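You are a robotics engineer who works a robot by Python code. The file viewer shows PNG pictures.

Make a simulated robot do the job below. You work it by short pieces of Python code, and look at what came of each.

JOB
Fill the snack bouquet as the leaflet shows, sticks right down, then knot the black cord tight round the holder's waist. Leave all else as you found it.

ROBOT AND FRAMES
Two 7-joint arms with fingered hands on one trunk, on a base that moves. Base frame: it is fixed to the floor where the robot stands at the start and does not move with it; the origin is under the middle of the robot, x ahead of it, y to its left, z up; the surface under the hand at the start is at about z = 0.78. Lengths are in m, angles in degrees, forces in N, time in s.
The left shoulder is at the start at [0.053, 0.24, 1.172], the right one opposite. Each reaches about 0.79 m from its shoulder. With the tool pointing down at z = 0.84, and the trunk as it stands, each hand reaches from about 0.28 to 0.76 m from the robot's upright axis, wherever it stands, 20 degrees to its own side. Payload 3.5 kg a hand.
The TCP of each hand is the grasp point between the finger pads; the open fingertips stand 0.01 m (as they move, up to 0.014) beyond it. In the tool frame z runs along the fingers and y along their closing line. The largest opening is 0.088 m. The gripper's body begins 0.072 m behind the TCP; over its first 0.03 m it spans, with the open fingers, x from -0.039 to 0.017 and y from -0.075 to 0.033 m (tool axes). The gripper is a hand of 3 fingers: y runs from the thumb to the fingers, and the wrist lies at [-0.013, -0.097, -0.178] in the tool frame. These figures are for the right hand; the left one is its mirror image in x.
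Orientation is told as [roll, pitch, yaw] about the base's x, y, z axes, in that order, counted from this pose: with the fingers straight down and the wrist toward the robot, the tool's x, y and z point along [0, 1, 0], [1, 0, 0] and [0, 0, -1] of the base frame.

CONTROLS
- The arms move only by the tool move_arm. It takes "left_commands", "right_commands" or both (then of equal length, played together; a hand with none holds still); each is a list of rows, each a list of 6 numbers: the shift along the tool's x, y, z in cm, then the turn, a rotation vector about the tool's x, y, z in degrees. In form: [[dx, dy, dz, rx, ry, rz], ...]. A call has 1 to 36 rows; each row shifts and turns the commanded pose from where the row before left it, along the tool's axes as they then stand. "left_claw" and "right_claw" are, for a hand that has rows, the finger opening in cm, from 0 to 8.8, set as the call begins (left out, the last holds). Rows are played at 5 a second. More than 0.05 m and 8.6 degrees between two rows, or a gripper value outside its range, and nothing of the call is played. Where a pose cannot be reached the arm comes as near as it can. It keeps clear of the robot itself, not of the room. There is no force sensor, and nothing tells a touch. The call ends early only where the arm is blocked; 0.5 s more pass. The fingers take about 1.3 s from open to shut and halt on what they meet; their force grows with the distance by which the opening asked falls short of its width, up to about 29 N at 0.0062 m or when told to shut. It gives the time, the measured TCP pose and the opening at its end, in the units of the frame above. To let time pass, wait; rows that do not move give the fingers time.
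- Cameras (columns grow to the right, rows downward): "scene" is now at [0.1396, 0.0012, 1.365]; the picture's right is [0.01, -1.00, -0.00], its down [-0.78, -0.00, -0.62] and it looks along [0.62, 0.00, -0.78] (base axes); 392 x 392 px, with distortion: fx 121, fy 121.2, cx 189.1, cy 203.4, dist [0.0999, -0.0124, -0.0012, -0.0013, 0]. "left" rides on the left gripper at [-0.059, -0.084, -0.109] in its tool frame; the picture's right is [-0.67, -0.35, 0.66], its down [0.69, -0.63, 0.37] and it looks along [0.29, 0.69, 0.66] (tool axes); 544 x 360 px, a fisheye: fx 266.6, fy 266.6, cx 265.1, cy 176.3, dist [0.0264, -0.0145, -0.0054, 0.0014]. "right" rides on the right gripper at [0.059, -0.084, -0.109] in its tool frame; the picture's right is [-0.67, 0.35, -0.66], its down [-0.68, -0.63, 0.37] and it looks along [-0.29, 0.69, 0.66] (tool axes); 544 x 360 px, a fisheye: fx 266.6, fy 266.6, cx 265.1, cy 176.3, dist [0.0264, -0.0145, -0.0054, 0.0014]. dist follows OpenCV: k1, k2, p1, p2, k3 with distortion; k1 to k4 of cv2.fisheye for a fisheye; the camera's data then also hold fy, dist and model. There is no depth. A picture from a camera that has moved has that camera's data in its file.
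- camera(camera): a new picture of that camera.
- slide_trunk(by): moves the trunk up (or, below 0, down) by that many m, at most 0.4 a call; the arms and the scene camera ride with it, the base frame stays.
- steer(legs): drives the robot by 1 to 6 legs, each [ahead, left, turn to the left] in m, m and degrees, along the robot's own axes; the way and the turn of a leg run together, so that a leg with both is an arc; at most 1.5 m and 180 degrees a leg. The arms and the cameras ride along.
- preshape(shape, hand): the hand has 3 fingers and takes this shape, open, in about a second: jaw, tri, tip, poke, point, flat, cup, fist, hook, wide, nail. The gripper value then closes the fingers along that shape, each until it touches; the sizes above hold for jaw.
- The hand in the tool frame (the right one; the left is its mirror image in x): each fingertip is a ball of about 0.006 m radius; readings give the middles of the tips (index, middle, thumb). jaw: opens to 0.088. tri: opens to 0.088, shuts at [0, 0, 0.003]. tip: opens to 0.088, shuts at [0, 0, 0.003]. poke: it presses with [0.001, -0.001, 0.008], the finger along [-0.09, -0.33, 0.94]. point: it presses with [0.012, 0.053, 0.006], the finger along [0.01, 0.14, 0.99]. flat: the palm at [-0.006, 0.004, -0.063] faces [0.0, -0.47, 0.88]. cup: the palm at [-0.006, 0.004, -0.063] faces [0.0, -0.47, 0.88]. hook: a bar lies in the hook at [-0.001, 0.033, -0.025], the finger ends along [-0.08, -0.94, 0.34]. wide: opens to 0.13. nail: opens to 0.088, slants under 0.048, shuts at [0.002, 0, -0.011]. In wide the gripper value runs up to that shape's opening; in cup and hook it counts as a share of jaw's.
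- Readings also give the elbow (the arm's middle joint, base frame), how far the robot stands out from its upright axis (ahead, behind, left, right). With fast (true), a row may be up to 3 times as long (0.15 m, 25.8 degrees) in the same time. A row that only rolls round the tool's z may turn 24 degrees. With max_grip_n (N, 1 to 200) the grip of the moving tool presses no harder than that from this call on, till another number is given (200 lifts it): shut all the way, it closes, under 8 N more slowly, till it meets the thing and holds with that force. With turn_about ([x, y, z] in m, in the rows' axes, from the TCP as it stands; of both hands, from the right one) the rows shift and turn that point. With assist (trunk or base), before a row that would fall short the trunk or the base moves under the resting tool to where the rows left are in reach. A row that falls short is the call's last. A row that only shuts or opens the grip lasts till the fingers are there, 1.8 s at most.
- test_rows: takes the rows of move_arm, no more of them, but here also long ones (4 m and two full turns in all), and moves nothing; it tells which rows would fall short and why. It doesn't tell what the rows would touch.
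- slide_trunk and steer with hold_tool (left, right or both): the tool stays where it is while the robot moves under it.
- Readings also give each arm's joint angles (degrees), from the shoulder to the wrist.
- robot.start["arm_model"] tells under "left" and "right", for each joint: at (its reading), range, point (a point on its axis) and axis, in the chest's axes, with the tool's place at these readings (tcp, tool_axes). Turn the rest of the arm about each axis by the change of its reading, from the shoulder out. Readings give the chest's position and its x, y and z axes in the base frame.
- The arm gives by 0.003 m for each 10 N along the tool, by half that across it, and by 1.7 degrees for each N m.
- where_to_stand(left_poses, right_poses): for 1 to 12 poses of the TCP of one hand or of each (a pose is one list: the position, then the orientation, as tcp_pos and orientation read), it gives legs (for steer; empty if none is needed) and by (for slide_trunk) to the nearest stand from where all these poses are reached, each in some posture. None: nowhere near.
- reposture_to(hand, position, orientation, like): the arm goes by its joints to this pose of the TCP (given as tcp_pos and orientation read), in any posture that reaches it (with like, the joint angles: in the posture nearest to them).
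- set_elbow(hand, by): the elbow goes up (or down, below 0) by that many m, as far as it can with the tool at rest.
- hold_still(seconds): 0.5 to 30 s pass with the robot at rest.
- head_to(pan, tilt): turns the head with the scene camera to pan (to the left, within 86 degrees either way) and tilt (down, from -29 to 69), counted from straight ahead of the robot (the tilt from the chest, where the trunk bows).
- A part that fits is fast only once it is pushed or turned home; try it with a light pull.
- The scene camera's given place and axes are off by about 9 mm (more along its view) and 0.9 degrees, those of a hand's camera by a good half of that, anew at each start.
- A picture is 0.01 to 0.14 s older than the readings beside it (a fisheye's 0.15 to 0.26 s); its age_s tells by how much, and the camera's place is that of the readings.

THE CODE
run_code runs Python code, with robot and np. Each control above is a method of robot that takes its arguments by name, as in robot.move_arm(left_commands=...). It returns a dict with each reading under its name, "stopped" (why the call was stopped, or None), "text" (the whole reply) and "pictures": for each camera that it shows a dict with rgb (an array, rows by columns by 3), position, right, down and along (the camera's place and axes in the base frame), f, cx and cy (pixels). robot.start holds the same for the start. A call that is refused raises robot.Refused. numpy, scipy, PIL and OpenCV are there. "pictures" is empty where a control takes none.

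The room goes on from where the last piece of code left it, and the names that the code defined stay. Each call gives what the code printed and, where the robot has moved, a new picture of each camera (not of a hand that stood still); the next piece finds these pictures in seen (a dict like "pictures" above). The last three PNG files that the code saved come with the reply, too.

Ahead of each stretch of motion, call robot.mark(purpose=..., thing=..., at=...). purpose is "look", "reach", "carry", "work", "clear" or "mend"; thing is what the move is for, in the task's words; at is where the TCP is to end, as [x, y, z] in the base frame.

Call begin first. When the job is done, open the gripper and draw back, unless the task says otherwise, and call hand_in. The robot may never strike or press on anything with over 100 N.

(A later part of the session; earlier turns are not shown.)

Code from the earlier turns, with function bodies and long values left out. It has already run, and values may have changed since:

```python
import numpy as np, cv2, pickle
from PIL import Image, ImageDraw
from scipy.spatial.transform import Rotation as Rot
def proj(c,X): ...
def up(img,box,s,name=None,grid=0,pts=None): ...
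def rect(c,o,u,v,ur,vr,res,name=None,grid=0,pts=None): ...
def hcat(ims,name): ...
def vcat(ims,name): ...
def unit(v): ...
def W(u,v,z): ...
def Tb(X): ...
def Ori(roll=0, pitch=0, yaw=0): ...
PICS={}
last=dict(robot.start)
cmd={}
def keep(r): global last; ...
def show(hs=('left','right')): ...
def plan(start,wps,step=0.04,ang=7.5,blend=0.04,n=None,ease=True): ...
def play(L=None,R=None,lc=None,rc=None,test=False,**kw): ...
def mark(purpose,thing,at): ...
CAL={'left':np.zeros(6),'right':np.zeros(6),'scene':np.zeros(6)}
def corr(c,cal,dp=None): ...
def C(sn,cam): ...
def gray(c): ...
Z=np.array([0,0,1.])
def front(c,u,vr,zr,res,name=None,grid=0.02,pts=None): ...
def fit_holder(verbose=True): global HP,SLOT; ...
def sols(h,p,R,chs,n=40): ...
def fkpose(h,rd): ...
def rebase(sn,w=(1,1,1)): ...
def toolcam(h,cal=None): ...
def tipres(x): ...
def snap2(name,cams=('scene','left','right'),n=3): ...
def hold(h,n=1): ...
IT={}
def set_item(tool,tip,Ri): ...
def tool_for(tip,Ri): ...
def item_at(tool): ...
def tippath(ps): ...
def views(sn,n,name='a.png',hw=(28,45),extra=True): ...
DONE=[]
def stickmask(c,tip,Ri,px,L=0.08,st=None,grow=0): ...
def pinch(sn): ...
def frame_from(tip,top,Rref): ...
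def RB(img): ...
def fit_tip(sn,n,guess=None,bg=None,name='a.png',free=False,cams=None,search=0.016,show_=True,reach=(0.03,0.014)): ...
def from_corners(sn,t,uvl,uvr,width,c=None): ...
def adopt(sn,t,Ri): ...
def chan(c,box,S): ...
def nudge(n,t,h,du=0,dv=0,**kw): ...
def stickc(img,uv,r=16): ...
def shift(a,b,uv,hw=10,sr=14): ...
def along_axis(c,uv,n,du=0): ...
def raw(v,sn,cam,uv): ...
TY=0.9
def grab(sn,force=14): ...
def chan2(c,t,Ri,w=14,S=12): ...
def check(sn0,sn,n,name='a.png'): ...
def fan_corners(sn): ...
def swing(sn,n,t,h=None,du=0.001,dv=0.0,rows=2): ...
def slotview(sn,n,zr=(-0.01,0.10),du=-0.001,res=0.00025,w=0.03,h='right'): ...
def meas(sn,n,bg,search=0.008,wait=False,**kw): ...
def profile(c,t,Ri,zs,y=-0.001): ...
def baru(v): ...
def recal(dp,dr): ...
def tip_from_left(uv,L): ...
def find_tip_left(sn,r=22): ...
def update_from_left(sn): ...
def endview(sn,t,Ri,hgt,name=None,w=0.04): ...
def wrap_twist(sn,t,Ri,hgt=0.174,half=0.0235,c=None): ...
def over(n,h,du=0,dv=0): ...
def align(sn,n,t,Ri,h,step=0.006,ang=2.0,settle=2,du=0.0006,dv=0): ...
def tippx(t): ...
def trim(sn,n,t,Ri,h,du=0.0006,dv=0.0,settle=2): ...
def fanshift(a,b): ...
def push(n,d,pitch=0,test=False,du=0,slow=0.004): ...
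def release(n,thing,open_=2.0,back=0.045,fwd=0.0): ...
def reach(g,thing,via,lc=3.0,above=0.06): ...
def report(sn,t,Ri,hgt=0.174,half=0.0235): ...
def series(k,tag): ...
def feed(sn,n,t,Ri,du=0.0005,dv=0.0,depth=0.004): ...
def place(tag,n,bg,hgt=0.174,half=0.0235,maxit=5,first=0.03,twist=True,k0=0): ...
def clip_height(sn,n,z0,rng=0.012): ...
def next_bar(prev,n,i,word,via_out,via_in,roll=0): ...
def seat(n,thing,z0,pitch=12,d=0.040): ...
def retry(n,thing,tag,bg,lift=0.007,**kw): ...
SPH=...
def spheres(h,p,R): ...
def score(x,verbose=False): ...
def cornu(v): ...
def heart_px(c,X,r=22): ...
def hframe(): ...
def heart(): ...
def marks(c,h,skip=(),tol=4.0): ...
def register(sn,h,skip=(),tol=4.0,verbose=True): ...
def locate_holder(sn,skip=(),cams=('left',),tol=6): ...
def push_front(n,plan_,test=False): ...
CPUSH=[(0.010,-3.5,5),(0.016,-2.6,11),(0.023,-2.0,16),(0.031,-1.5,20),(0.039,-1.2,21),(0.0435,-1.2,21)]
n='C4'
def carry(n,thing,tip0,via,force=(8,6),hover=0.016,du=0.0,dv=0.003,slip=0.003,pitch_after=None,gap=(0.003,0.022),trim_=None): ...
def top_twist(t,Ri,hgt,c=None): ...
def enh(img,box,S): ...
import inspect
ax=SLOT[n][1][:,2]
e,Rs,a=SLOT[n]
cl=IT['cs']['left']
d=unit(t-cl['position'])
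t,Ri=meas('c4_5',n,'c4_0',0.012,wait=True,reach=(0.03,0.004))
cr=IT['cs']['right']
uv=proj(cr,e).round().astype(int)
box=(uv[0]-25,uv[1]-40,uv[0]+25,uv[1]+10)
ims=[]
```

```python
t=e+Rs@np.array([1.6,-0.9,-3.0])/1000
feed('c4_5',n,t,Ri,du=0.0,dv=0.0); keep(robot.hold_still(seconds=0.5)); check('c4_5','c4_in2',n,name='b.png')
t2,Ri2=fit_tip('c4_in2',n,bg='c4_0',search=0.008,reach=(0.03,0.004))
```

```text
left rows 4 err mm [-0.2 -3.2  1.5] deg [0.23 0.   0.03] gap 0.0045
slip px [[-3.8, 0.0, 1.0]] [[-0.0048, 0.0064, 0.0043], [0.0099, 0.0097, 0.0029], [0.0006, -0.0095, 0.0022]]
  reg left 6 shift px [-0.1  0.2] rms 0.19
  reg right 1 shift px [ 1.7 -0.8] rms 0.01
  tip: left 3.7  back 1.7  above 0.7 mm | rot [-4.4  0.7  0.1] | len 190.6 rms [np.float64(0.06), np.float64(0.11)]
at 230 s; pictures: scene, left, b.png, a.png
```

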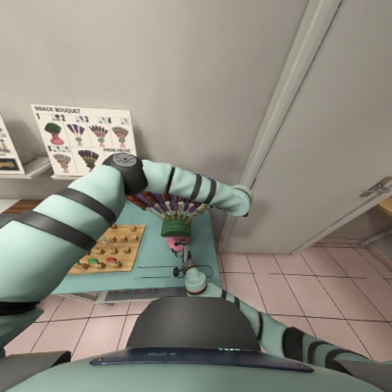

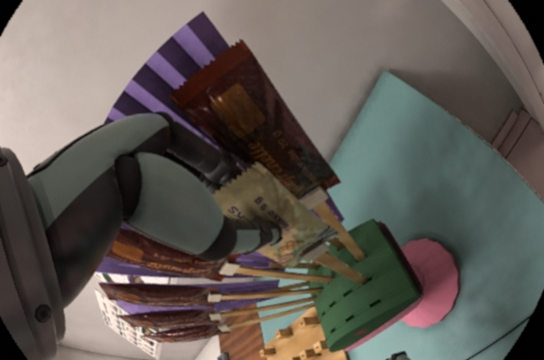

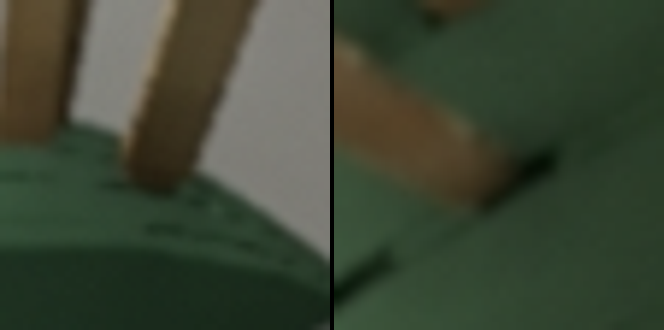

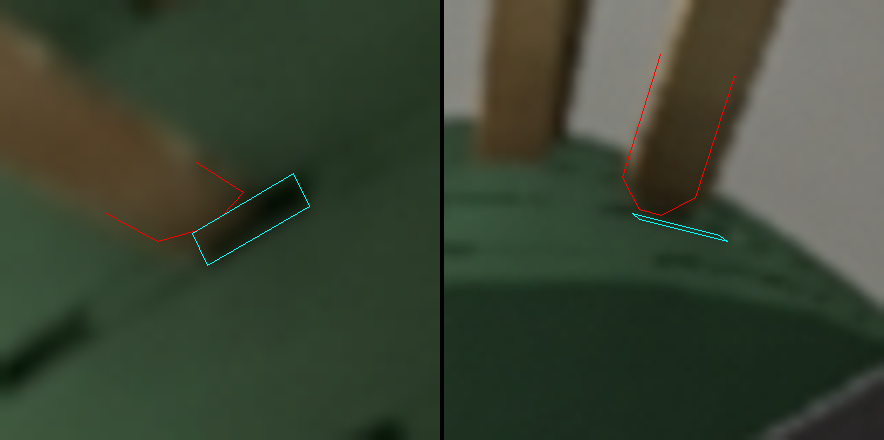

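```python
set_item(PICS['c4_in2']['left']['tool'],t2,Ri2)
p,R=cmd['left']; mark('mend','corn-stick bag',p-ax*0.006)
tt=e+Rs@np.array([3.0,1.8,0])/1000
q=swing('c4_in2',n,tt,None,du=0.0,dv=0.0,rows=1)[-1]
play(L=[(p-ax*0.0055,R),(q[0]-ax*0.0065,q[1])])
t,Ri=meas('c4_6',n,'c4_0',0.008,wait=True,reach=(0.03,0.004)); print(last['left_fingertips'])
```

```text
left rows 2 err mm [-0.8  1.1 -1.9] deg [ 0.34 -0.3  -0.11] gap 0.0046
  reg left 6 shift px [0.1 0.1] rms 0.11
  reg right 1 shift px [ 1.1 -0.3] rms 0.01
  tip: left 1.2  back 3.1  above 2.5 mm | rot [-4.5 -0.4  0.1] | len 191.0 rms [np.float64(0.08), np.float64(0.13)]
[[-0.0048, 0.0064, 0.0043], [0.0099, 0.0097, 0.0029], [0.0006, -0.0095, 0.0022]]
at 231 s; pictures: scene, left, a.png
```

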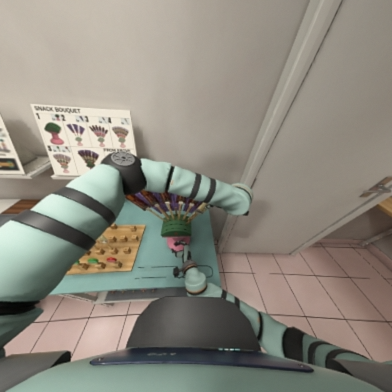

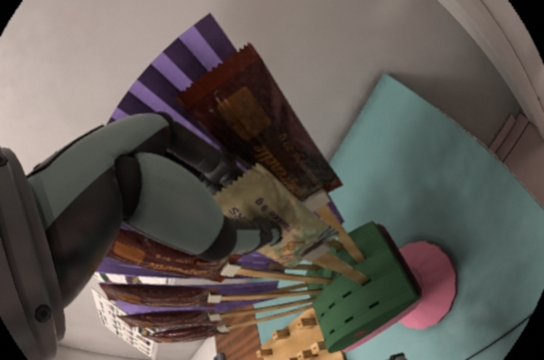

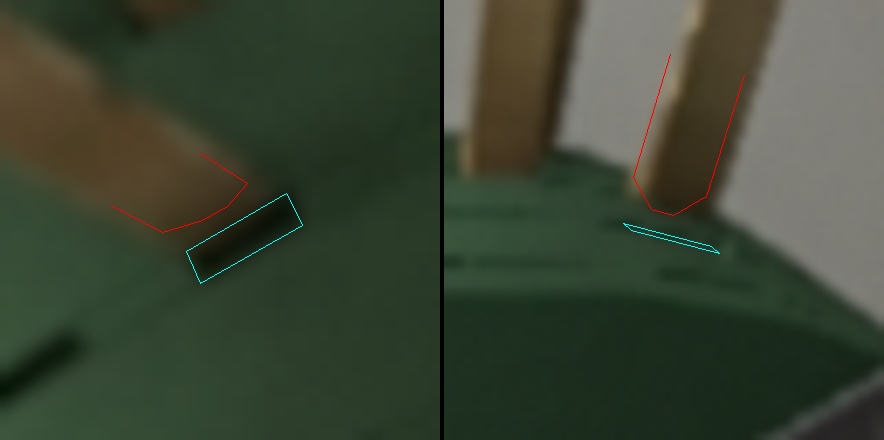

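```python
mark('carry','corn-stick bag',over(n,-0.04)[0])
trim('c4_6',n,t,Ri,0.002,du=0.0,dv=0.0005,settle=0)
t,Ri=meas('c4_7',n,'c4_0',0.008,wait=True,reach=(0.03,0.004)); print(last['left_fingertips'])
d=(t-e)@Rs*1000
if abs(d[1])<1.6 and abs(d[0])<3.5:
    feed('c4_7',n,t,Ri,du=0.0,dv=0.0003); keep(robot.hold_still(seconds=0.5)); check('c4_7','c4_in3',n,name='b.png')
    t2,Ri2=fit_tip('c4_in3',n,bg='c4_0',search=0.008,reach=(0.03,0.004),name='c.png')
```

```text
left rows 1 err mm [-1.2  0.9 -1. ] deg [ 0.02 -0.14 -0.03] gap 0.0046
  reg left 6 shift px [0.4 0.1] rms 0.14
  reg right 1 shift px [ 1.  -0.4] rms 0.01
  tip: left -3.0  back -2.4  above 3.3 mm | rot [-3.1 -1.6  0.2] | len 190.8 rms [np.float64(0.04), np.float64(0.06)]
[[-0.0053, 0.005, 0.0033], [0.0099, 0.0097, 0.0029], [0.0014, -0.0105, 0.0021]]
at 232 s; pictures: scene, a.png
```

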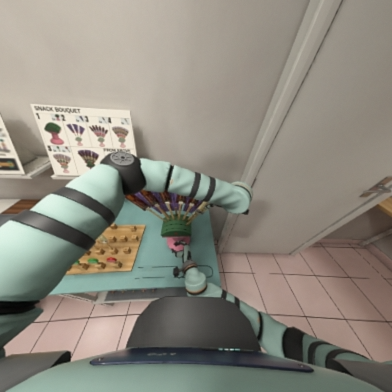

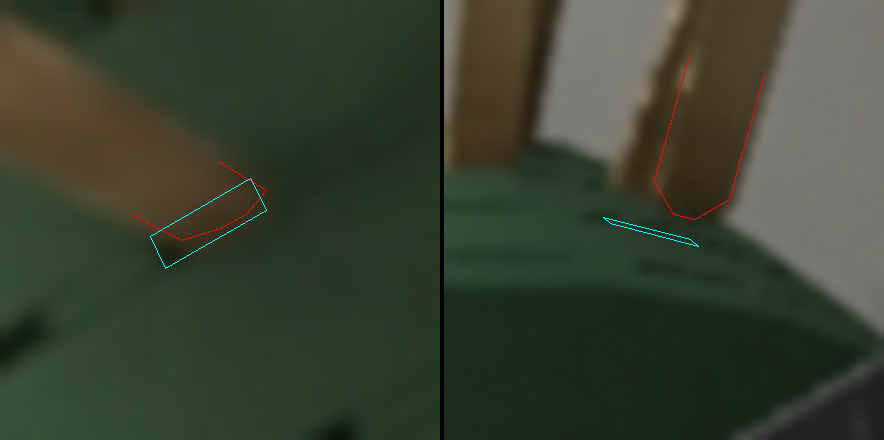

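```python
feed('c4_7',n,t,Ri,du=0.0,dv=0.0); keep(robot.hold_still(seconds=0.5)); check('c4_7','c4_in3',n,name='b.png')
t2,Ri2=fit_tip('c4_in3',n,bg='c4_0',search=0.008,reach=(0.03,0.004),name='c.png')
```

```text
left rows 4 err mm [ 0.2 -0.4 -1.7] deg [ 0.12  0.15 -0.28] gap 0.0037
slip px [[0.5, -1.2, 1.0]] [[-0.0051, 0.0057, 0.0044], [0.0099, 0.0097, 0.0029], [0.0001, -0.0098, 0.0034]]
  reg left 6 shift px [ 0.5 -0.3] rms 0.08
  reg right 1 shift px [ 1.  -0.4] rms 0.01
  tip: left 0.6  back 0.9  above -0.5 mm | rot [-4.1 -0.4  0.4] | len 186.9 rms [np.float64(0.07), np.float64(0.13)]
at 234 s; pictures: scene, left, b.png, c.png
```

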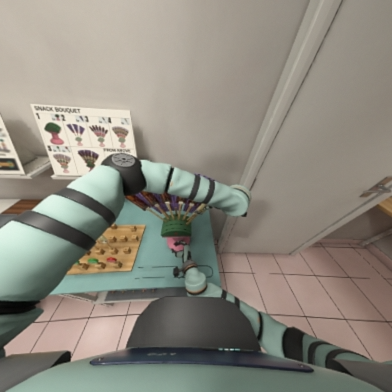

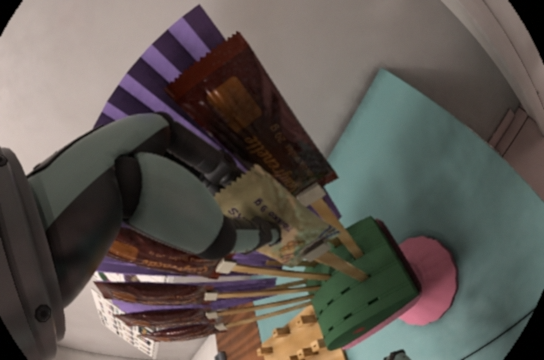

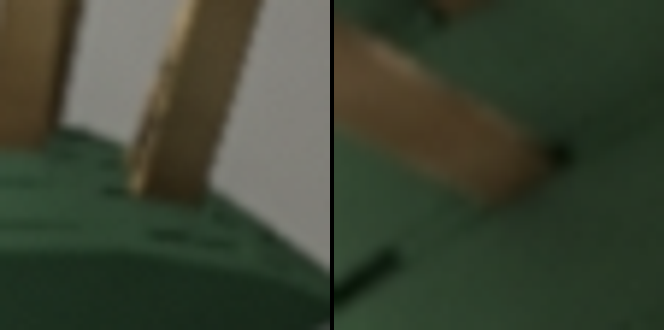

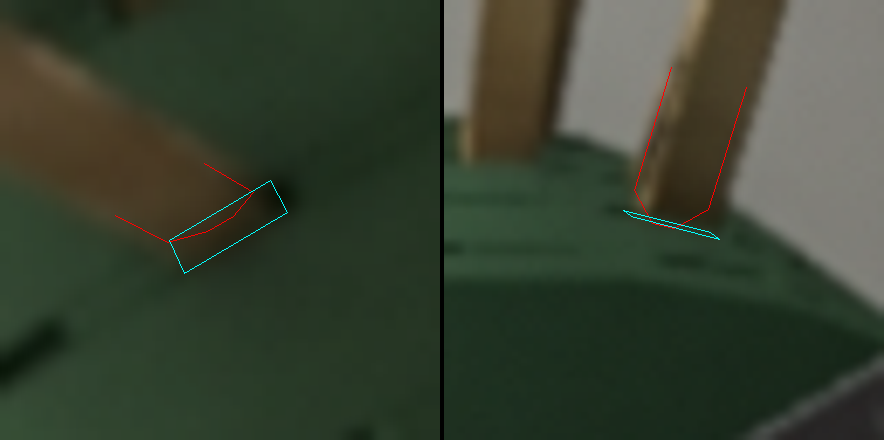

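```python
mark('work','corn-stick bag',over(n,-0.04)[0])
r=push_front(n,CPUSH); keep(robot.hold_still(seconds=0.5)); s=snap2('c4_dn',('left','right'),n=2)
print(last['left_fingertips']); print('pinch above slot',(e-pinch('c4_dn'))@ax)
hcat([Image.fromarray(s['right']['rgb']),slotview('c4_dn',n,zr=(-0.01,0.09))],'a.png')
```

```text
left rows 6 err mm [-2.4  0.5 -0.7] deg [0.32 0.02 0.1 ] gap 0.0034
[[-0.0061, 0.0068, 0.0039], [0.0099, 0.0097, 0.0029], [0.0008, -0.0109, 0.0017]]
pinch above slot 0.14663029621099966
at 236 s; pictures: scene, left, a.png
```

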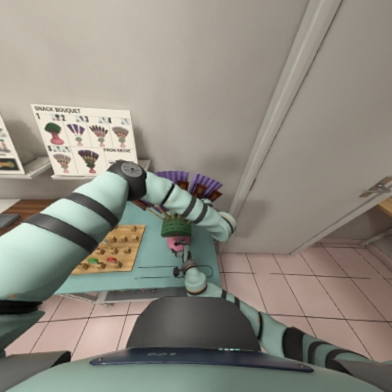

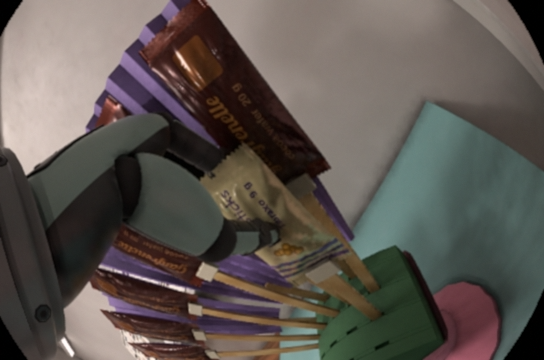

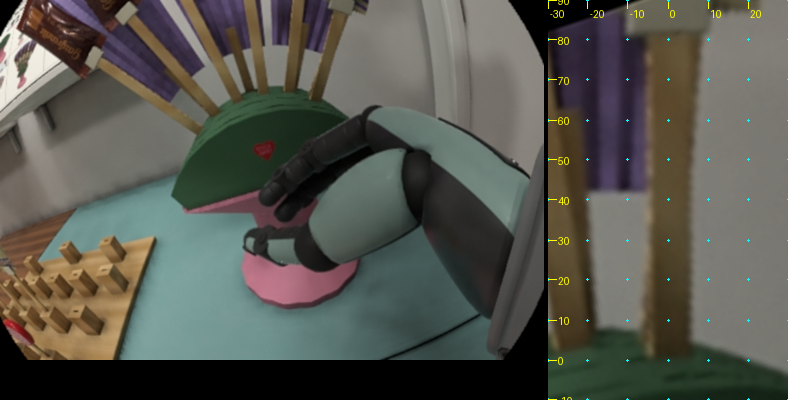

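```python
ims=[slotview('c4_dn',n,zr=(-0.01,0.12),h='left',du=-0.001),slotview('c4_dn',n,zr=(-0.01,0.12),h='left',du=-0.004),slotview('c4_dn',n,zr=(-0.01,0.12),du=-0.004)]
hcat(ims,'a.png'); print(list(PICS)[-30:])
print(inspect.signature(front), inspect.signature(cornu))
```

```text
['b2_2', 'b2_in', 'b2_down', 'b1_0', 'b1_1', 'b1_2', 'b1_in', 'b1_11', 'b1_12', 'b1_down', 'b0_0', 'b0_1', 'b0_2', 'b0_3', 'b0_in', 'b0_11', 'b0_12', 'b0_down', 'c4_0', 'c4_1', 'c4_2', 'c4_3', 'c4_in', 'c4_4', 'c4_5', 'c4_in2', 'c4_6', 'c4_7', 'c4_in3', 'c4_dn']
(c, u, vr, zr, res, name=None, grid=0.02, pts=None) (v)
at 236 s; pictures: a.png
```

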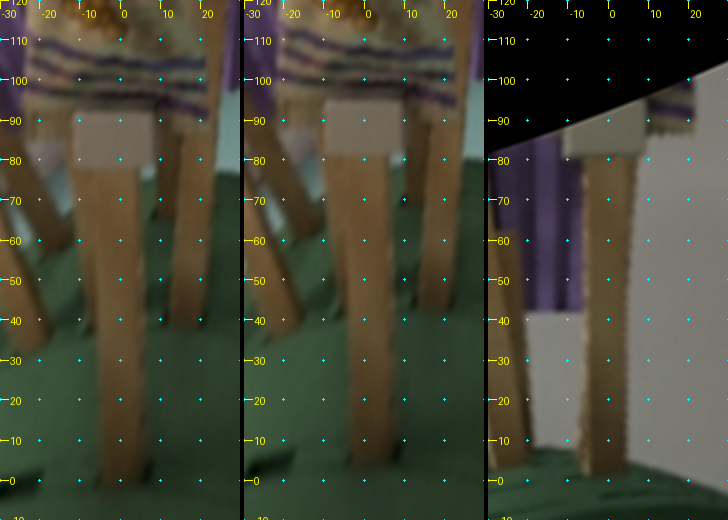

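```python
ims=[]
for s_ in ('c4_7','c4_6','c4_3'):
    tt,RR=fit_tip(s_,n,bg='c4_0',search=0.012,reach=(0.03,0.004),show_=False,guess={'c4_7':e+Rs@np.array([-3,-2.4,-3.3])/1000,'c4_6':e+Rs@np.array([1.2,3.1,-2.5])/1000,'c4_3':e+Rs@np.array([1.2,.6,-3.4])/1000}[s_])
    c=IT['cs']['left']
    ims.append(rect(c,tt-RR[:,1]*0.003,-RR[:,0],-RR[:,2],(-0.03,0.03),(0.15,-0.01),0.00025,grid=0.01))
hcat(ims,'a.png')
c=C('s0','left'); print(Tb(c['position']))
ims=[front(C(*k),cornu(0.34)-0.004,(0.28,0.41),(0.78,1.03),0.0004,grid=0.01) for k in (('s0','left'),('s0','right'))]
hcat(ims,'b.png')
```

```text
reg left 6 shift px [0.4 0.1] rms 0.14
  reg right 1 shift px [ 1.  -0.4] rms 0.01
  tip: left -3.0  back -2.4  above 3.3 mm | rot [-3.1 -1.6  0.2] | len 190.8 rms [np.float64(0.04), np.float64(0.06)]
  reg left 6 shift px [0.1 0.1] rms 0.11
  reg right 1 shift px [ 1.1 -0.3] rms 0.01
  tip: left 1.2  back 3.1  above 2.5 mm | rot [-4.5 -0.4  0.1] | len 191.0 rms [np.float64(0.08), np.float64(0.13)]
  reg left 6 shift px [ 0.3 -0.5] rms 0.06
  reg right 1 shift px [ 2.2 -1.5] rms 0.01
  tip: left 1.7  back 0.6  above 3.4 mm | rot [-3.8  0.1  0.1] | len 195.7 rms [np.float64(0.08), np.float64(0.1)]
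[-0.2876  0.4953  1.0856]
at 236 s; pictures: a.png, b.png
```

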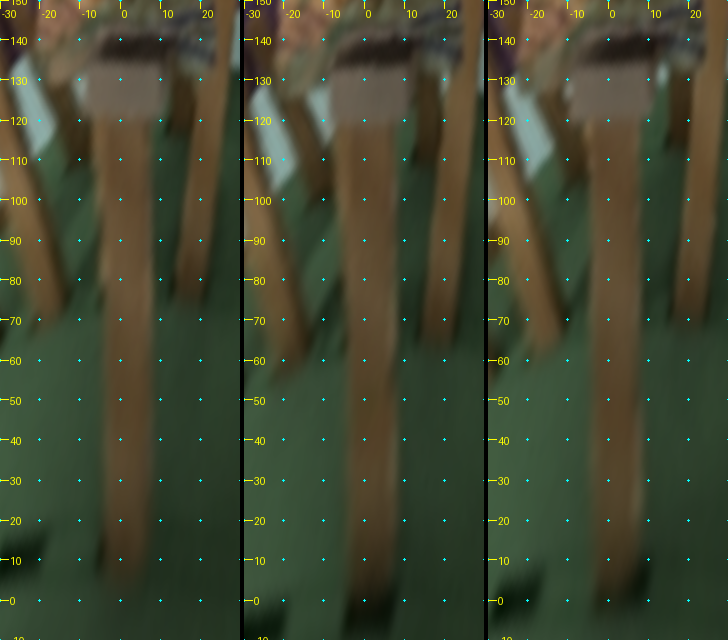

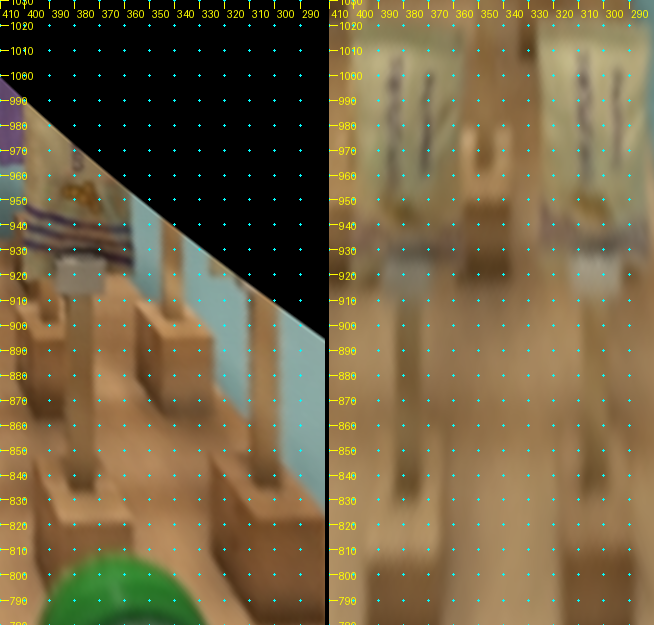

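```python
p,R=cmd['left']; play(L=[(p+ax*0.003,R)]); keep(robot.hold_still(seconds=0.5)); s=snap2('c4_dn2',('left','right'),n=2)
print(last['left_fingertips'],(e-pinch('c4_dn2'))@ax)
hcat([slotview(s_,n,zr=(-0.01,0.10),du=-0.003,res=0.0002,w=0.02) for s_ in('c4_dn','c4_dn2')],'a.png')
```

```text
left rows 1 err mm [-0.7 -0.5 -1.1] deg [ 0.31 -0.08 -0.  ] gap 0.0061
[[-0.0061, 0.0068, 0.0039], [0.0099, 0.0097, 0.0029], [0.0003, -0.0104, 0.0013]] 0.1442812841986515
at 237 s; pictures: scene, a.png
```

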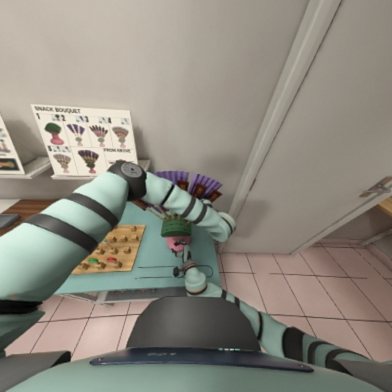

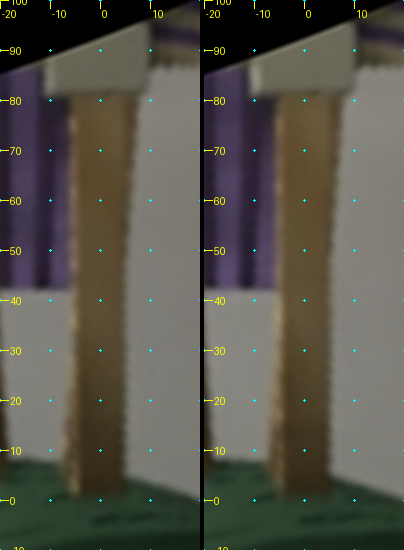

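```python
p,R=cmd['left']; play(L=[(p,R),(p+ax*0.002,R),(p+ax*0.004,R)],lc=0,max_grip_n=14); keep(robot.hold_still(seconds=0.5)); s=snap2('c4_dn3',('left','right'),n=2)
print(last['left_fingertips'],(e-pinch('c4_dn3'))@ax)
hcat([slotview(s_,n,zr=(-0.01,0.10),du=-0.003,res=0.0002,w=0.02) for s_ in('c4_dn2','c4_dn3')],'a.png')
```

```text
left rows 3 err mm [-1.3 -3.5  2.6] deg [0.33 0.12 0.1 ] gap 0.0048
[[-0.0044, 0.0074, 0.0041], [0.0081, 0.0097, 0.003], [0.0006, -0.011, 0.0021]] 0.14447773704798086
at 238 s; pictures: scene, a.png
```

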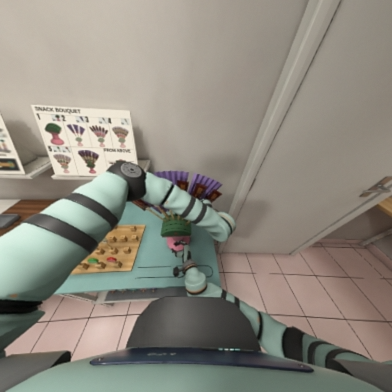

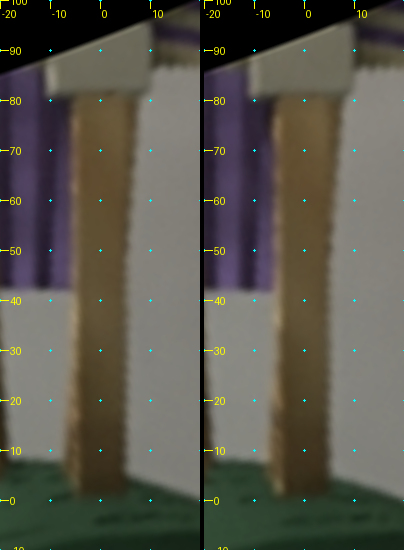

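```python
print(SPH.round(3))
def boxes():
    out=[]
    for k in DONE:
        e,Rs,a=SLOT[k]
        if k[0]=='B': lo,hi,w,th=0.135,0.25,0.0235,0.008
        elif k[0]=='C': lo,hi,w,th=0.083,0.185,0.0235,0.007
        elif k[0]=='P': lo,hi,w,th=0.03,0.078,0.023,0.006
        else: lo,hi,w,th=0.07,0.27,0.07,0.005
        out.append((k,e-Rs[:,2]*(lo+hi)/2,Rs,np.array([w,th,(hi-lo)/2])))
    return out
def clear(h,ps,skip=(),bx=None):
    best=(1,None,None,None)
    for i,(p,R) in enumerate(ps):
        X,r=spheres(h,p,R)
        for k,c,Rb,hs in (bx or boxes()):
            if k in skip: continue
            d=np.linalg.norm(np.maximum(abs((X-c)@Rb)-hs,0),axis=1)-r; j=np.argmin(d)
            if d[j]<best[0]: best=(round(float(d[j]),4),k,i,int(j))
    return best
show()
print(clear('left',[cmd['left']]))
```

```text
[[ 0.062 -0.092 -0.117  0.033]
 [ 0.03  -0.1   -0.14   0.025]
 [-0.013 -0.097 -0.178  0.05 ]
 [-0.012 -0.06  -0.13   0.04 ]
 [-0.01  -0.02  -0.09   0.035]
 [-0.003  0.02  -0.066  0.024]
 [-0.002  0.028 -0.028  0.02 ]
 [ 0.     0.01   0.     0.014]
 [ 0.    -0.035 -0.06   0.025]
 [ 0.    -0.025 -0.02   0.012]]
left uvz [-0.0121 -0.1113  1.0991] rpy(table) [ 25.5 -25.7  -4.5] gap 0.0048 q [98.0, 9.1, -104.2, 93.5, 81.6, -123.8, 149.9] elb [-0.16  0.08  1.36]
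right uvz [-0.1249  0.013   0.9499] rpy(table) [ 64.   -6.5 -25.9] gap 0.0143 q [6.7, 10.7, -61.9, 97.3, -41.8, -51.3, 153.6] elb [-0.42 -0.34  1.03]
t 238.2 stopped None
(-0.0112, 'B5', 0, 6)
at 238 s; pictures: none, as the robot has not moved
```

```python
def release2(n,thing,open_=2.0,back=0.052,fwd=0.004):
    if n not in DONE: DONE.append(n)
    Rs=SLOT[n][1]; ax=Rs[:,2]; p,R=cmd['left']
    mark('clear',thing,p-ax*back); ds=[(0.003,0.3),(0.006,1),(0.02,1),(0.038,1),(back,1.5)]
    play(L=[(p-ax*d-Rs[:,1]*fwd*f,R) for d,f in ds],lc=open_,max_grip_n=8)
def corn_grasp(v,roll=0): return (W(cornu(v)-0.0025,v+0.001,0.989),Ori(roll,4,TY))
release2(n,'corn-stick bag')
g=corn_grasp(0.378,0)
via=[(W(-0.055,-0.09,1.185),Ori(18,22,TY)),(W(-0.085,0.15,1.17),Ori(5,12,TY))]
ps=plan(cmd['left'],via+[(g[0]+Z*0.06,g[1]),g],step=0.045,blend=0.04)
print(clear('left',ps[1:]),[clear('left',[q])[0] for q in ps]); play(L=ps,test=True)
```

```text
left rows 5 err mm [-1.  -0.4 -0.8] deg [ 0.39 -0.18 -0.06] gap 0.0215
(0.0203, 'B4', 0, 6) [0.0022, 0.0203, 0.0329, 0.0342, 0.0372, 0.0398, 0.0426, 0.0441, 0.0424, 0.0406, 0.0586, 0.0843, 0.118, 0.1536, 0.1735, 0.1802]
TEST 16 every row is in reach
left fingertips at the last pose, as now bent (base frame): [[0.551, 0.081, 0.986], [0.549, 0.094, 0.986], [0.517, 0.081, 0.985]]
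at 240 s; pictures: scene, left
```

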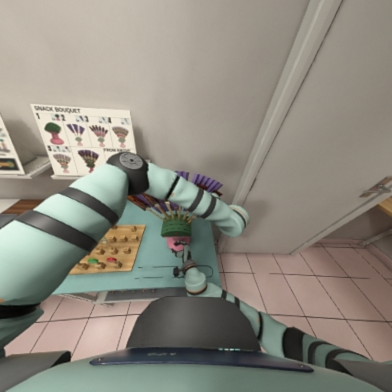

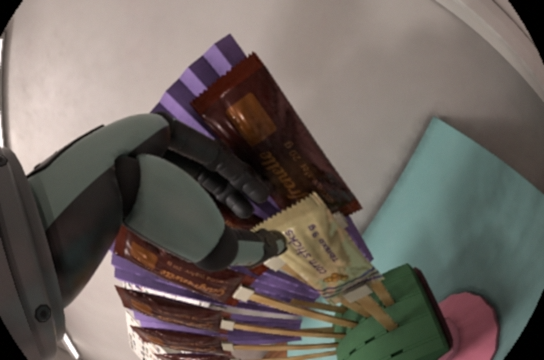

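```python
n='C3'; r=reach(g,'corn-stick bag',via,lc=3.2)
keep(robot.hold_still(seconds=0.5)); s=snap2('c3_0',('left','right'),n=3)
c=C('c3_0','left'); c4=C('c4_0','left')
def gpts(v): return [W(cornu(v)-0.0025,v+0.001+x,z) for x in(-0.0225,0.0225) for z in(1.017,0.917)]
hcat([up(c['rgb'],(120,80,420,340),1.8,pts=proj(c,np.array(gpts(0.378)))),up(c4['rgb'],(120,80,420,340),1.8,pts=proj(c4,np.array(gpts(0.303))))],'a.png')
locate_holder('c4_dn3',cams=('left',))
```

```text
left rows 17 err mm [-0.  -0.8 -1.1] deg [ 0.1   0.1  -0.19] gap 0.0321
holder moved (mm,mm,deg) [ 0.07 -0.18 -0.04] {'left': 3} now [ 0.6 11.3] 1.83
at 245 s; pictures: scene, left, a.png
```

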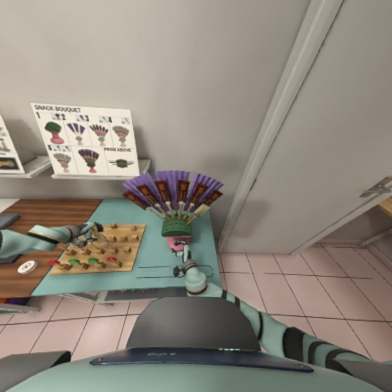

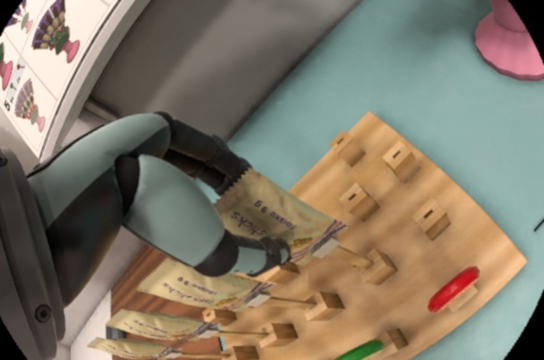

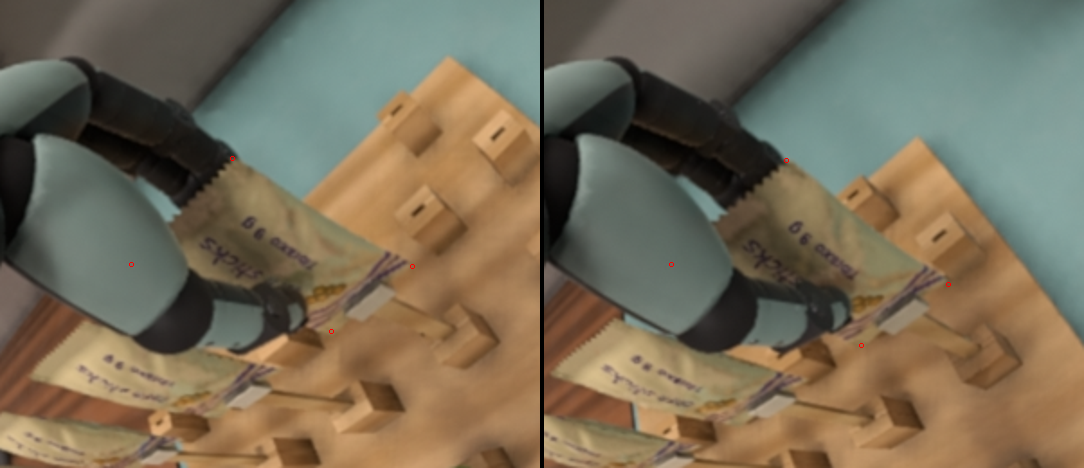

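```python
IT['lean']=-6; IT['du']=0.0; v=0.378
carry(n,'corn-stick bag',W(cornu(v)-0.0025,v+0.001,0.794),[(-0.075,0.24,0.96,0),(-0.06,0.13,1.02,4),(-0.04,0.03,1.02,12)],hover=0.012,dv=0.0,pitch_after=4)
t,Ri=meas('c3_1',n,'c3_0',0.03,wait=True); print(last['left_fingertips'],top_twist(t,Ri,0.223))
```

```text
left rows 1 err mm [-0.2 -0.7 -0.8] deg [ 0.1   0.1  -0.09] gap 0.0115
tips [[-0.0049, 0.0105, 0.0027], [0.0085, 0.0105, 0.0039], [-0.0001, -0.0132, 0.003]]
left rows 4 err mm [ 0.7  0.6 -1.7] deg [ 0.1   0.   -0.19] gap 0.0112
left rows 16 err mm [ 0.8  1.2 -0.6] deg [ 0.04 -0.24 -0.13] gap 0.0107
  reg left 7 shift px [0. 0.] rms 0.14
  reg right 1 shift px [ 1.1 -0.3] rms 0.01
  tip: left -3.2  back 1.8  above 14.8 mm | rot [-7.1 -1.1  0.1] | len 194.6 rms [np.float64(0.04), np.float64(0.13)]
[[-0.0055, 0.0102, 0.0025], [0.0088, 0.0098, 0.0028], [-0.0001, -0.0132, 0.003]] (np.float64(3.0), np.float64(0.9))
at 253 s; pictures: scene, left, a.png
```

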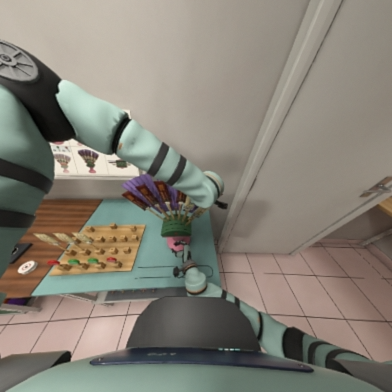

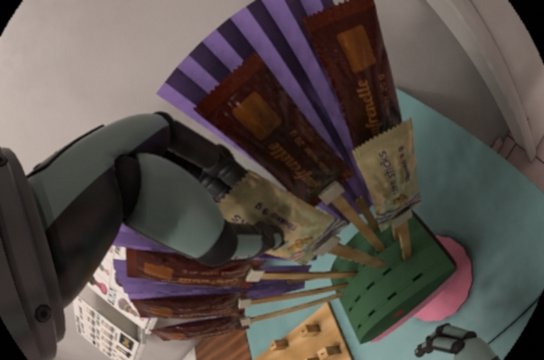

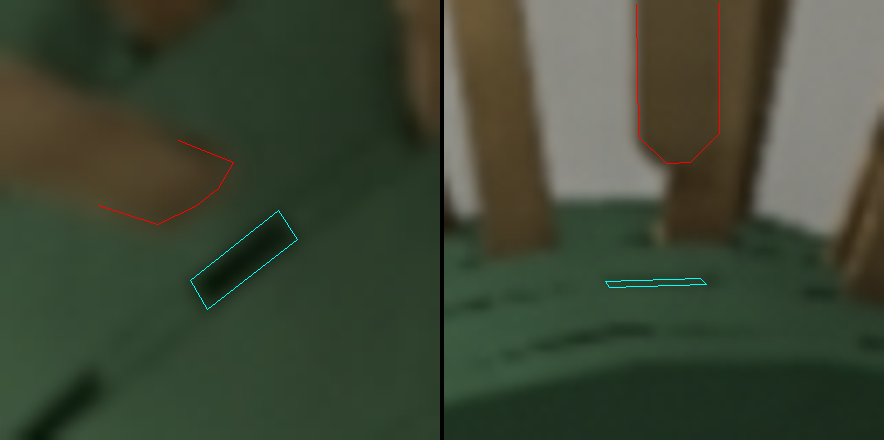

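```python
def down(tag,k,n,bg,t,Ri,maxit=3,tol=(3.0,2.0)):
    """t,Ri measured in tag_k; sink to 3 mm, measure, feed"""
    e,Rs,a=SLOT[n]
    for i in range(maxit):
        trim('%s_%d'%(tag,k),n,t,Ri,0.003,du=0.0,dv=0.0,settle=0); k+=1; sn='%s_%d'%(tag,k)
        t,Ri=meas(sn,n,bg,0.01,wait=True,reach=(0.03,0.005)); print('  ',last['left_fingertips']); d=(t-e)@Rs*1000; IT['last']=(sn,t,Ri)
        if max(IT['rms'])>0.22: print('UNSURE'); return
        if abs(d[0])<tol[0] and abs(d[1])<tol[1] and 0.5<-d[2]<6:
            feed(sn,n,t,Ri,du=0.0,dv=0.0); keep(robot.hold_still(seconds=0.5)); check(sn,tag+'_in',n,name='b.png')
            t2,Ri2=fit_tip(tag+'_in',n,bg=bg,search=0.008,reach=(0.03,0.004),name='c.png',show_=False)
            IT['lean']=float(np.degrees(Rot.from_matrix(Rs.T@Ri2).as_rotvec())[0]); IT['in']=(t2,Ri2); return
down('c3',1,n,'c3_0',t,Ri)
```

```text
left rows 1 err mm [ 0.7  0.2 -2.6] deg [ 0.11 -0.07 -0.4 ] gap 0.0107
  reg left 7 shift px [0.2 0.1] rms 0.11
  reg right 1 shift px [ 1.2 -0.2] rms 0.01
  tip: left -0.3  back 0.9  above 1.3 mm | rot [-6.8  0.1  0.3] | len 195.0 rms [np.float64(0.04), np.float64(0.08)]
   [[-0.0055, 0.0102, 0.0025], [0.0088, 0.0098, 0.0028], [-0.0001, -0.0132, 0.003]]
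left rows 4 err mm [ 0.6 -0.2 -0.4] deg [ 0.04 -0.32 -0.48] gap 0.0107
slip px [[-0.7, 0.3, 0.9]] [[-0.0055, 0.0102, 0.0025], [0.0088, 0.0098, 0.0028], [-0.0001, -0.0132, 0.003]]
  reg left 7 shift px [-0.4 -0.2] rms 0.12
  reg right 1 shift px [ 1.  -0.2] rms 0.01
  tip: left -0.4  back 0.2  above -0.2 mm | rot [-6.6 -0.   0.4] | len 192.4 rms [np.float64(0.05), np.float64(0.06)]
at 256 s; pictures: scene, left, a.png, b.png
```

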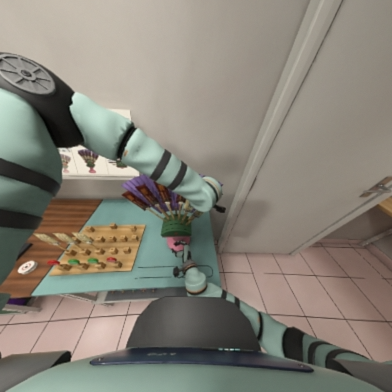

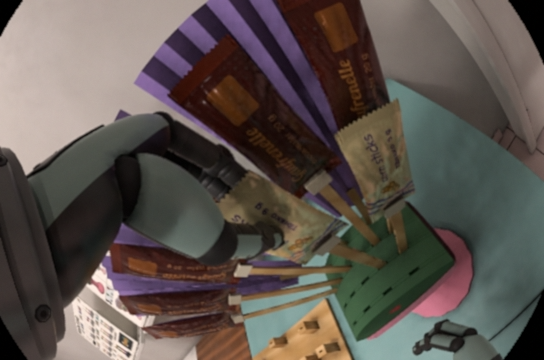

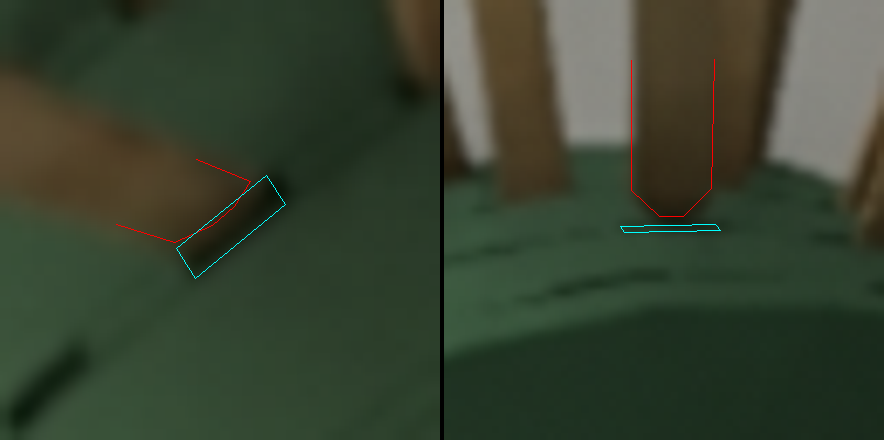

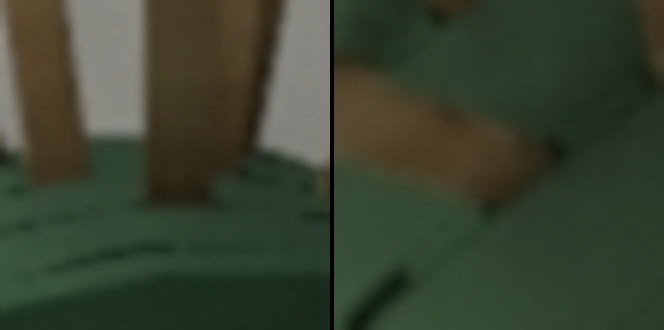

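```python
CPUSH=[(0.009,-4.5,4),(0.015,-3.0,9),(0.022,-2.2,14),(0.030,-1.6,18),(0.038,-1.2,20),(0.0435,-1.2,20)]
def corn_home(tag,n):
    mark('work','corn-stick bag',over(n,-0.04)[0]); e,Rs,a=SLOT[n]
    r=push_front(n,CPUSH); keep(robot.hold_still(seconds=0.5)); s=snap2(tag+'_dn',('left','right'),n=2)
    print(last['left_fingertips'],'pinch above slot',(e-pinch(tag+'_dn'))@Rs[:,2])
    hcat([Image.fromarray(s['right']['rgb']),slotview(tag+'_dn',n,zr=(-0.01,0.10),du=-0.003),slotview(tag+'_dn',n,zr=(-0.01,0.10),du=-0.004,h='left')],'a.png')
corn_home('c3',n)
```

```text
left rows 6 err mm [-1.3 -0.2 -0.8] deg [ 0.13 -0.07  0.  ] gap 0.0103
[[-0.0049, 0.0094, 0.0031], [0.0091, 0.0092, 0.0031], [-0.0016, -0.0096, 0.0018]] pinch above slot 0.15238408994092997
at 258 s; pictures: scene, left, a.png
```

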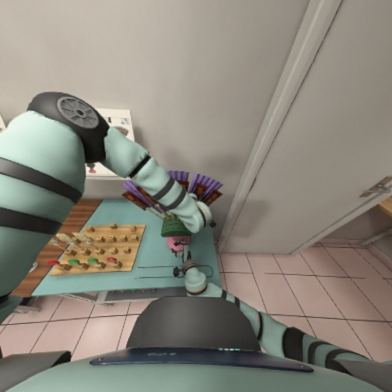

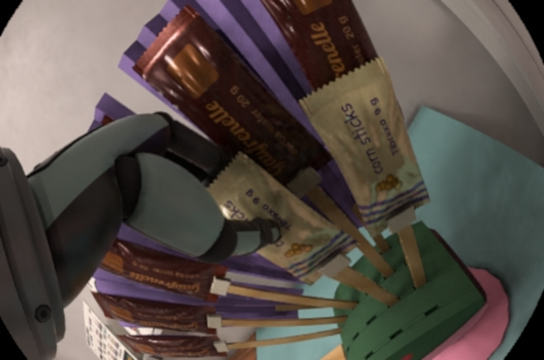

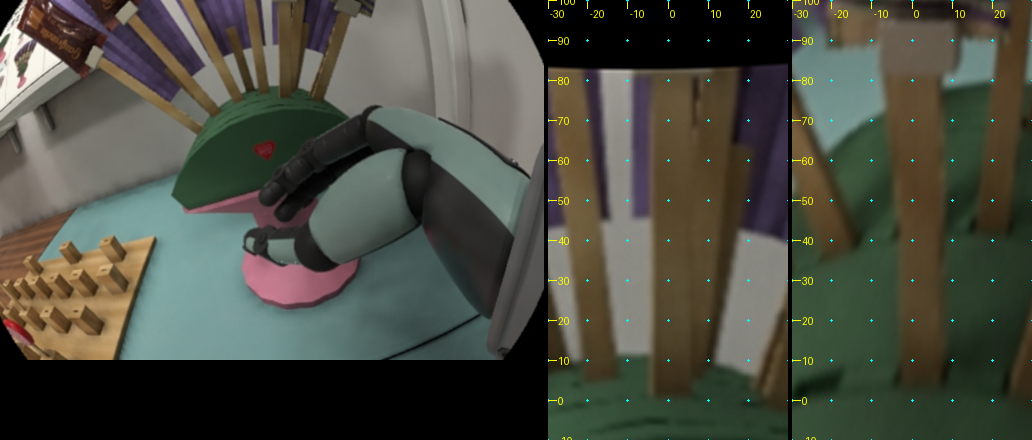

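```python
release2(n,'corn-stick bag')
v=0.453; g=corn_grasp(v,-2); p=Tb(cmd['left'][0]); print(p)
via=[(W(-0.055,p[1]+0.03,p[2]+0.022),Ori(10,22,TY)),(W(-0.085,0.22,1.17),Ori(2,12,TY))]
ps=plan(cmd['left'],via+[(g[0]+Z*0.06,g[1]),g],step=0.045,blend=0.04)
print([clear('left',[q])[0] for q in ps]); r=play(L=ps,test=True)
if 'every row' in r['text']:
    n='C2'; r=reach(g,'corn-stick bag',via,lc=3.2)
    keep(robot.hold_still(seconds=0.5)); s=snap2('c2_0',('left','right'),n=3); c=C('c2_0','left')
    up(c['rgb'],(120,80,420,340),1.8,'a.png',pts=proj(c,np.array(gpts(v))))
    locate_holder('c3_dn',cams=('left',))
```

```text
left rows 5 err mm [-0.8  0.9 -2.4] deg [ 0.05  0.04 -0.04] gap 0.0185
[-0.0188 -0.0689  1.1812]
[0.009, 0.025, 0.0328, 0.0333, 0.0365, 0.0384, 0.0427, 0.048, 0.0561, 0.0815, 0.1164, 0.1504, 0.1879, 0.2125, 0.2213, 0.2257]
TEST 16 every row is in reach
left fingertips at the last pose, as now bent (base frame): [[0.54, 0.155, 0.987], [0.539, 0.169, 0.986], [0.509, 0.156, 0.984]]
left rows 17 err mm [-0.  -0.4 -1.5] deg [ 0.2   0.1  -0.23] gap 0.0301
holder moved (mm,mm,deg) [-0.11  0.38 -0.18] {'left': 4} now [ 0.5 11.7] 1.65
at 264 s; pictures: scene, left, a.png
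```

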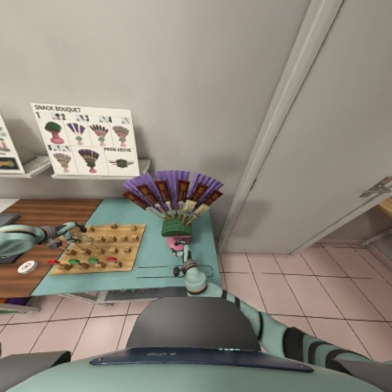

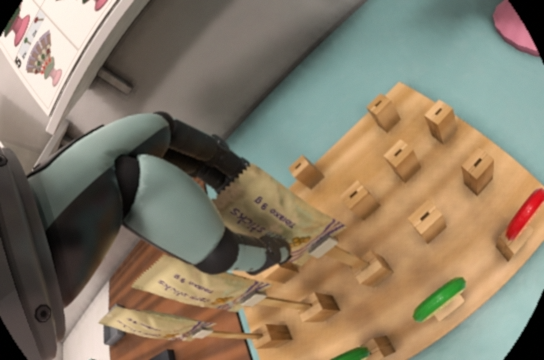

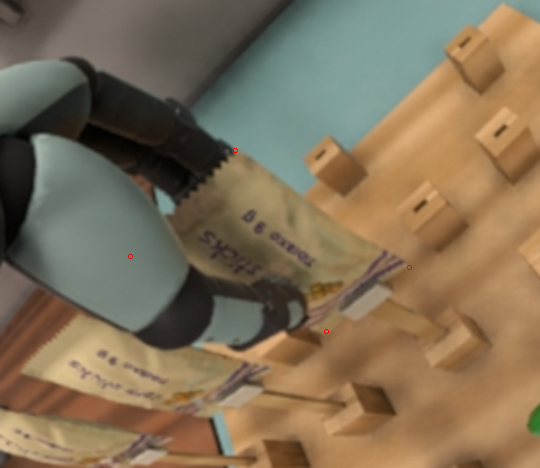

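```python
IT['lean']=-6
carry(n,'corn-stick bag',W(cornu(v)-0.0025,v+0.001,0.794),[(-0.075,0.28,0.95,-2),(-0.06,0.14,1.015,0),(-0.04,0.055,1.018,0)],hover=0.010,dv=0.001,pitch_after=4)
t,Ri=meas('c2_1',n,'c2_0',0.03,wait=True); print(last['left_fingertips'],top_twist(t,Ri,0.223))
d=(t-SLOT[n][0])@SLOT[n][1]*1000
if max(IT['rms'])<0.2 and abs(np.linalg.norm(t-pinch('c2_1'))-0.195)<0.005 and np.hypot(d[0],d[1])<12: down('c2',1,n,'c2_0',t,Ri)
```

```text
left rows 1 err mm [-0.  -0.5 -1.4] deg [ 0.2   0.1  -0.23] gap 0.007
tips [[-0.0046, 0.0113, 0.0035], [0.0093, 0.0115, 0.0036], [0.0001, -0.0118, 0.003]]
left rows 4 err mm [ 1.9 -0.1 -1.5] deg [ 0.   -0.   -0.44] gap 0.0087
left rows 15 err mm [-2.9  0.6 -1.6] deg [ 0.12 -0.1  -0.47] gap 0.0079
  reg left 6 shift px [ 0.7 -0.4] rms 0.09
  reg right 1 shift px [ 1. -1.] rms 0.01
  tip: left 6.2  back 6.2  above 10.9 mm | rot [-8.6  1.3  0.3] | len 196.0 rms [np.float64(0.09), np.float64(0.15)]
[[-0.0044, 0.0106, 0.0021], [0.011, 0.0106, 0.0048], [0.0007, -0.0122, 0.0034]] (np.float64(2.5), np.float64(4.5))
left rows 1 err mm [-2.3  1.5 -1.6] deg [ 0.35 -0.29 -0.1 ] gap 0.0091
  reg left 6 shift px [0.3 0.1] rms 0.2
  reg right 1 shift px [ 1.  -1.1] rms 0.01
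  tip: left -4.3  back -1.4  above 4.5 mm | rot [-6.6 -2.   0.3] | len 193.8 rms [np.float64(0.04), np.float64(0.08)]
   [[-0.0044, 0.0106, 0.0021], [0.0102, 0.0109, 0.0029], [0.0007, -0.0122, 0.0034]]
left rows 1 err mm [-2.2  1.3 -1.2] deg [ 0.18  0.01 -0.3 ] gap 0.0098
  reg left 6 shift px [0.  0.3] rms 0.15
  reg right 1 shift px [ 0.9 -1.1] rms 0.01
  tip: left -0.8  back 0.8  above 2.8 mm | rot [-7.1 -0.8  0.4] | len 194.5 rms [np.float64(0.06), np.float64(0.08)]
   [[-0.0044, 0.0106, 0.0021], [0.0102, 0.0109, 0.0029], [0.0007, -0.0122, 0.0034]]
left rows 4 err mm [-2.4  0.2 -0.7] deg [-0.05 -0.22 -0.32] gap 0.0106
slip px [[-0.1, -0.3, 0.9]] [[-0.0044, 0.0106, 0.0021], [0.0102, 0.0109, 0.0029], [-0.0006, -0.0116, 0.0033]]
  reg left 6 shift px [0.8 0.4] rms 0.1
  reg right 1 shift px [ 1.  -1.1] rms 0.01
  tip: left -1.1  back -0.4  above 0.6 mm | rot [-7.  -0.8  0.3] | len 189.6 rms [np.float64(0.07), np.float64(0.07)]
at 277 s; pictures: scene, left, a.png, b.png
```

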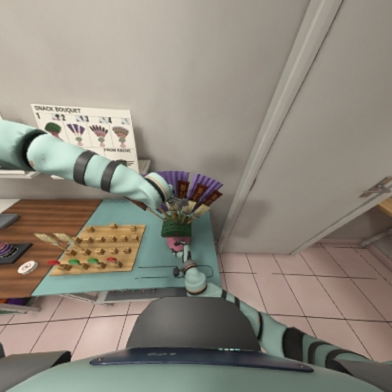

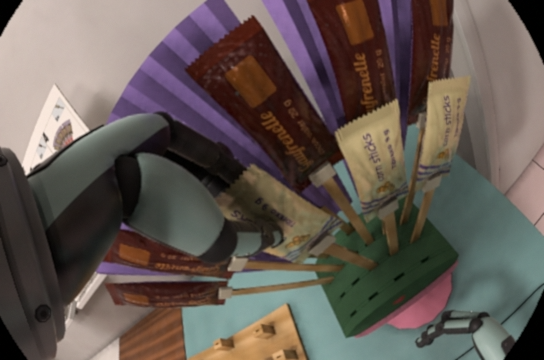

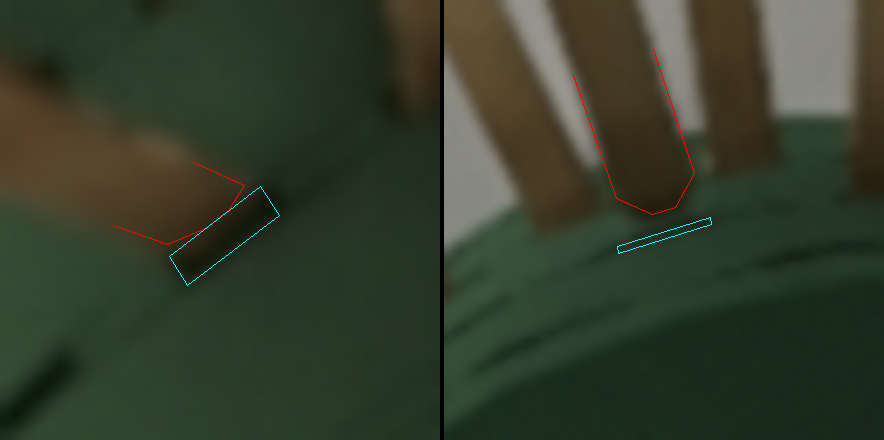

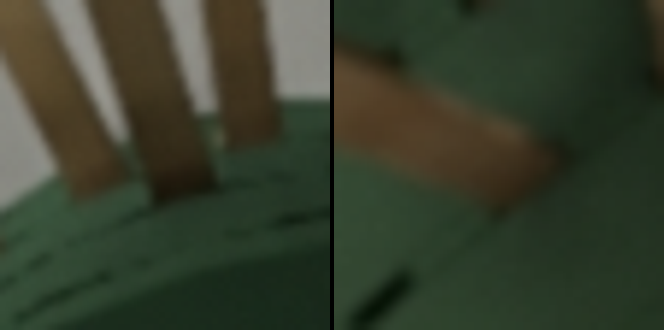

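```python
r=push_front(n,CPUSH,test=True)
if 'every row' in r['text']: corn_home('c2',n)
```

```text
TEST 6 every row is in reach
left fingertips at the last pose, as now bent (base frame): [[0.651, -0.277, 1.139], [0.649, -0.262, 1.138], [0.629, -0.275, 1.13]]
left rows 6 err mm [-0.9 -1.1  0.9] deg [ 0.03 -0.32 -0.27] gap 0.0105
[[-0.0045, 0.0123, 0.0028], [0.0095, 0.0122, 0.0039], [0.0004, -0.011, 0.002]] pinch above slot 0.15239582316540734
at 279 s; pictures: scene, left, a.png
```

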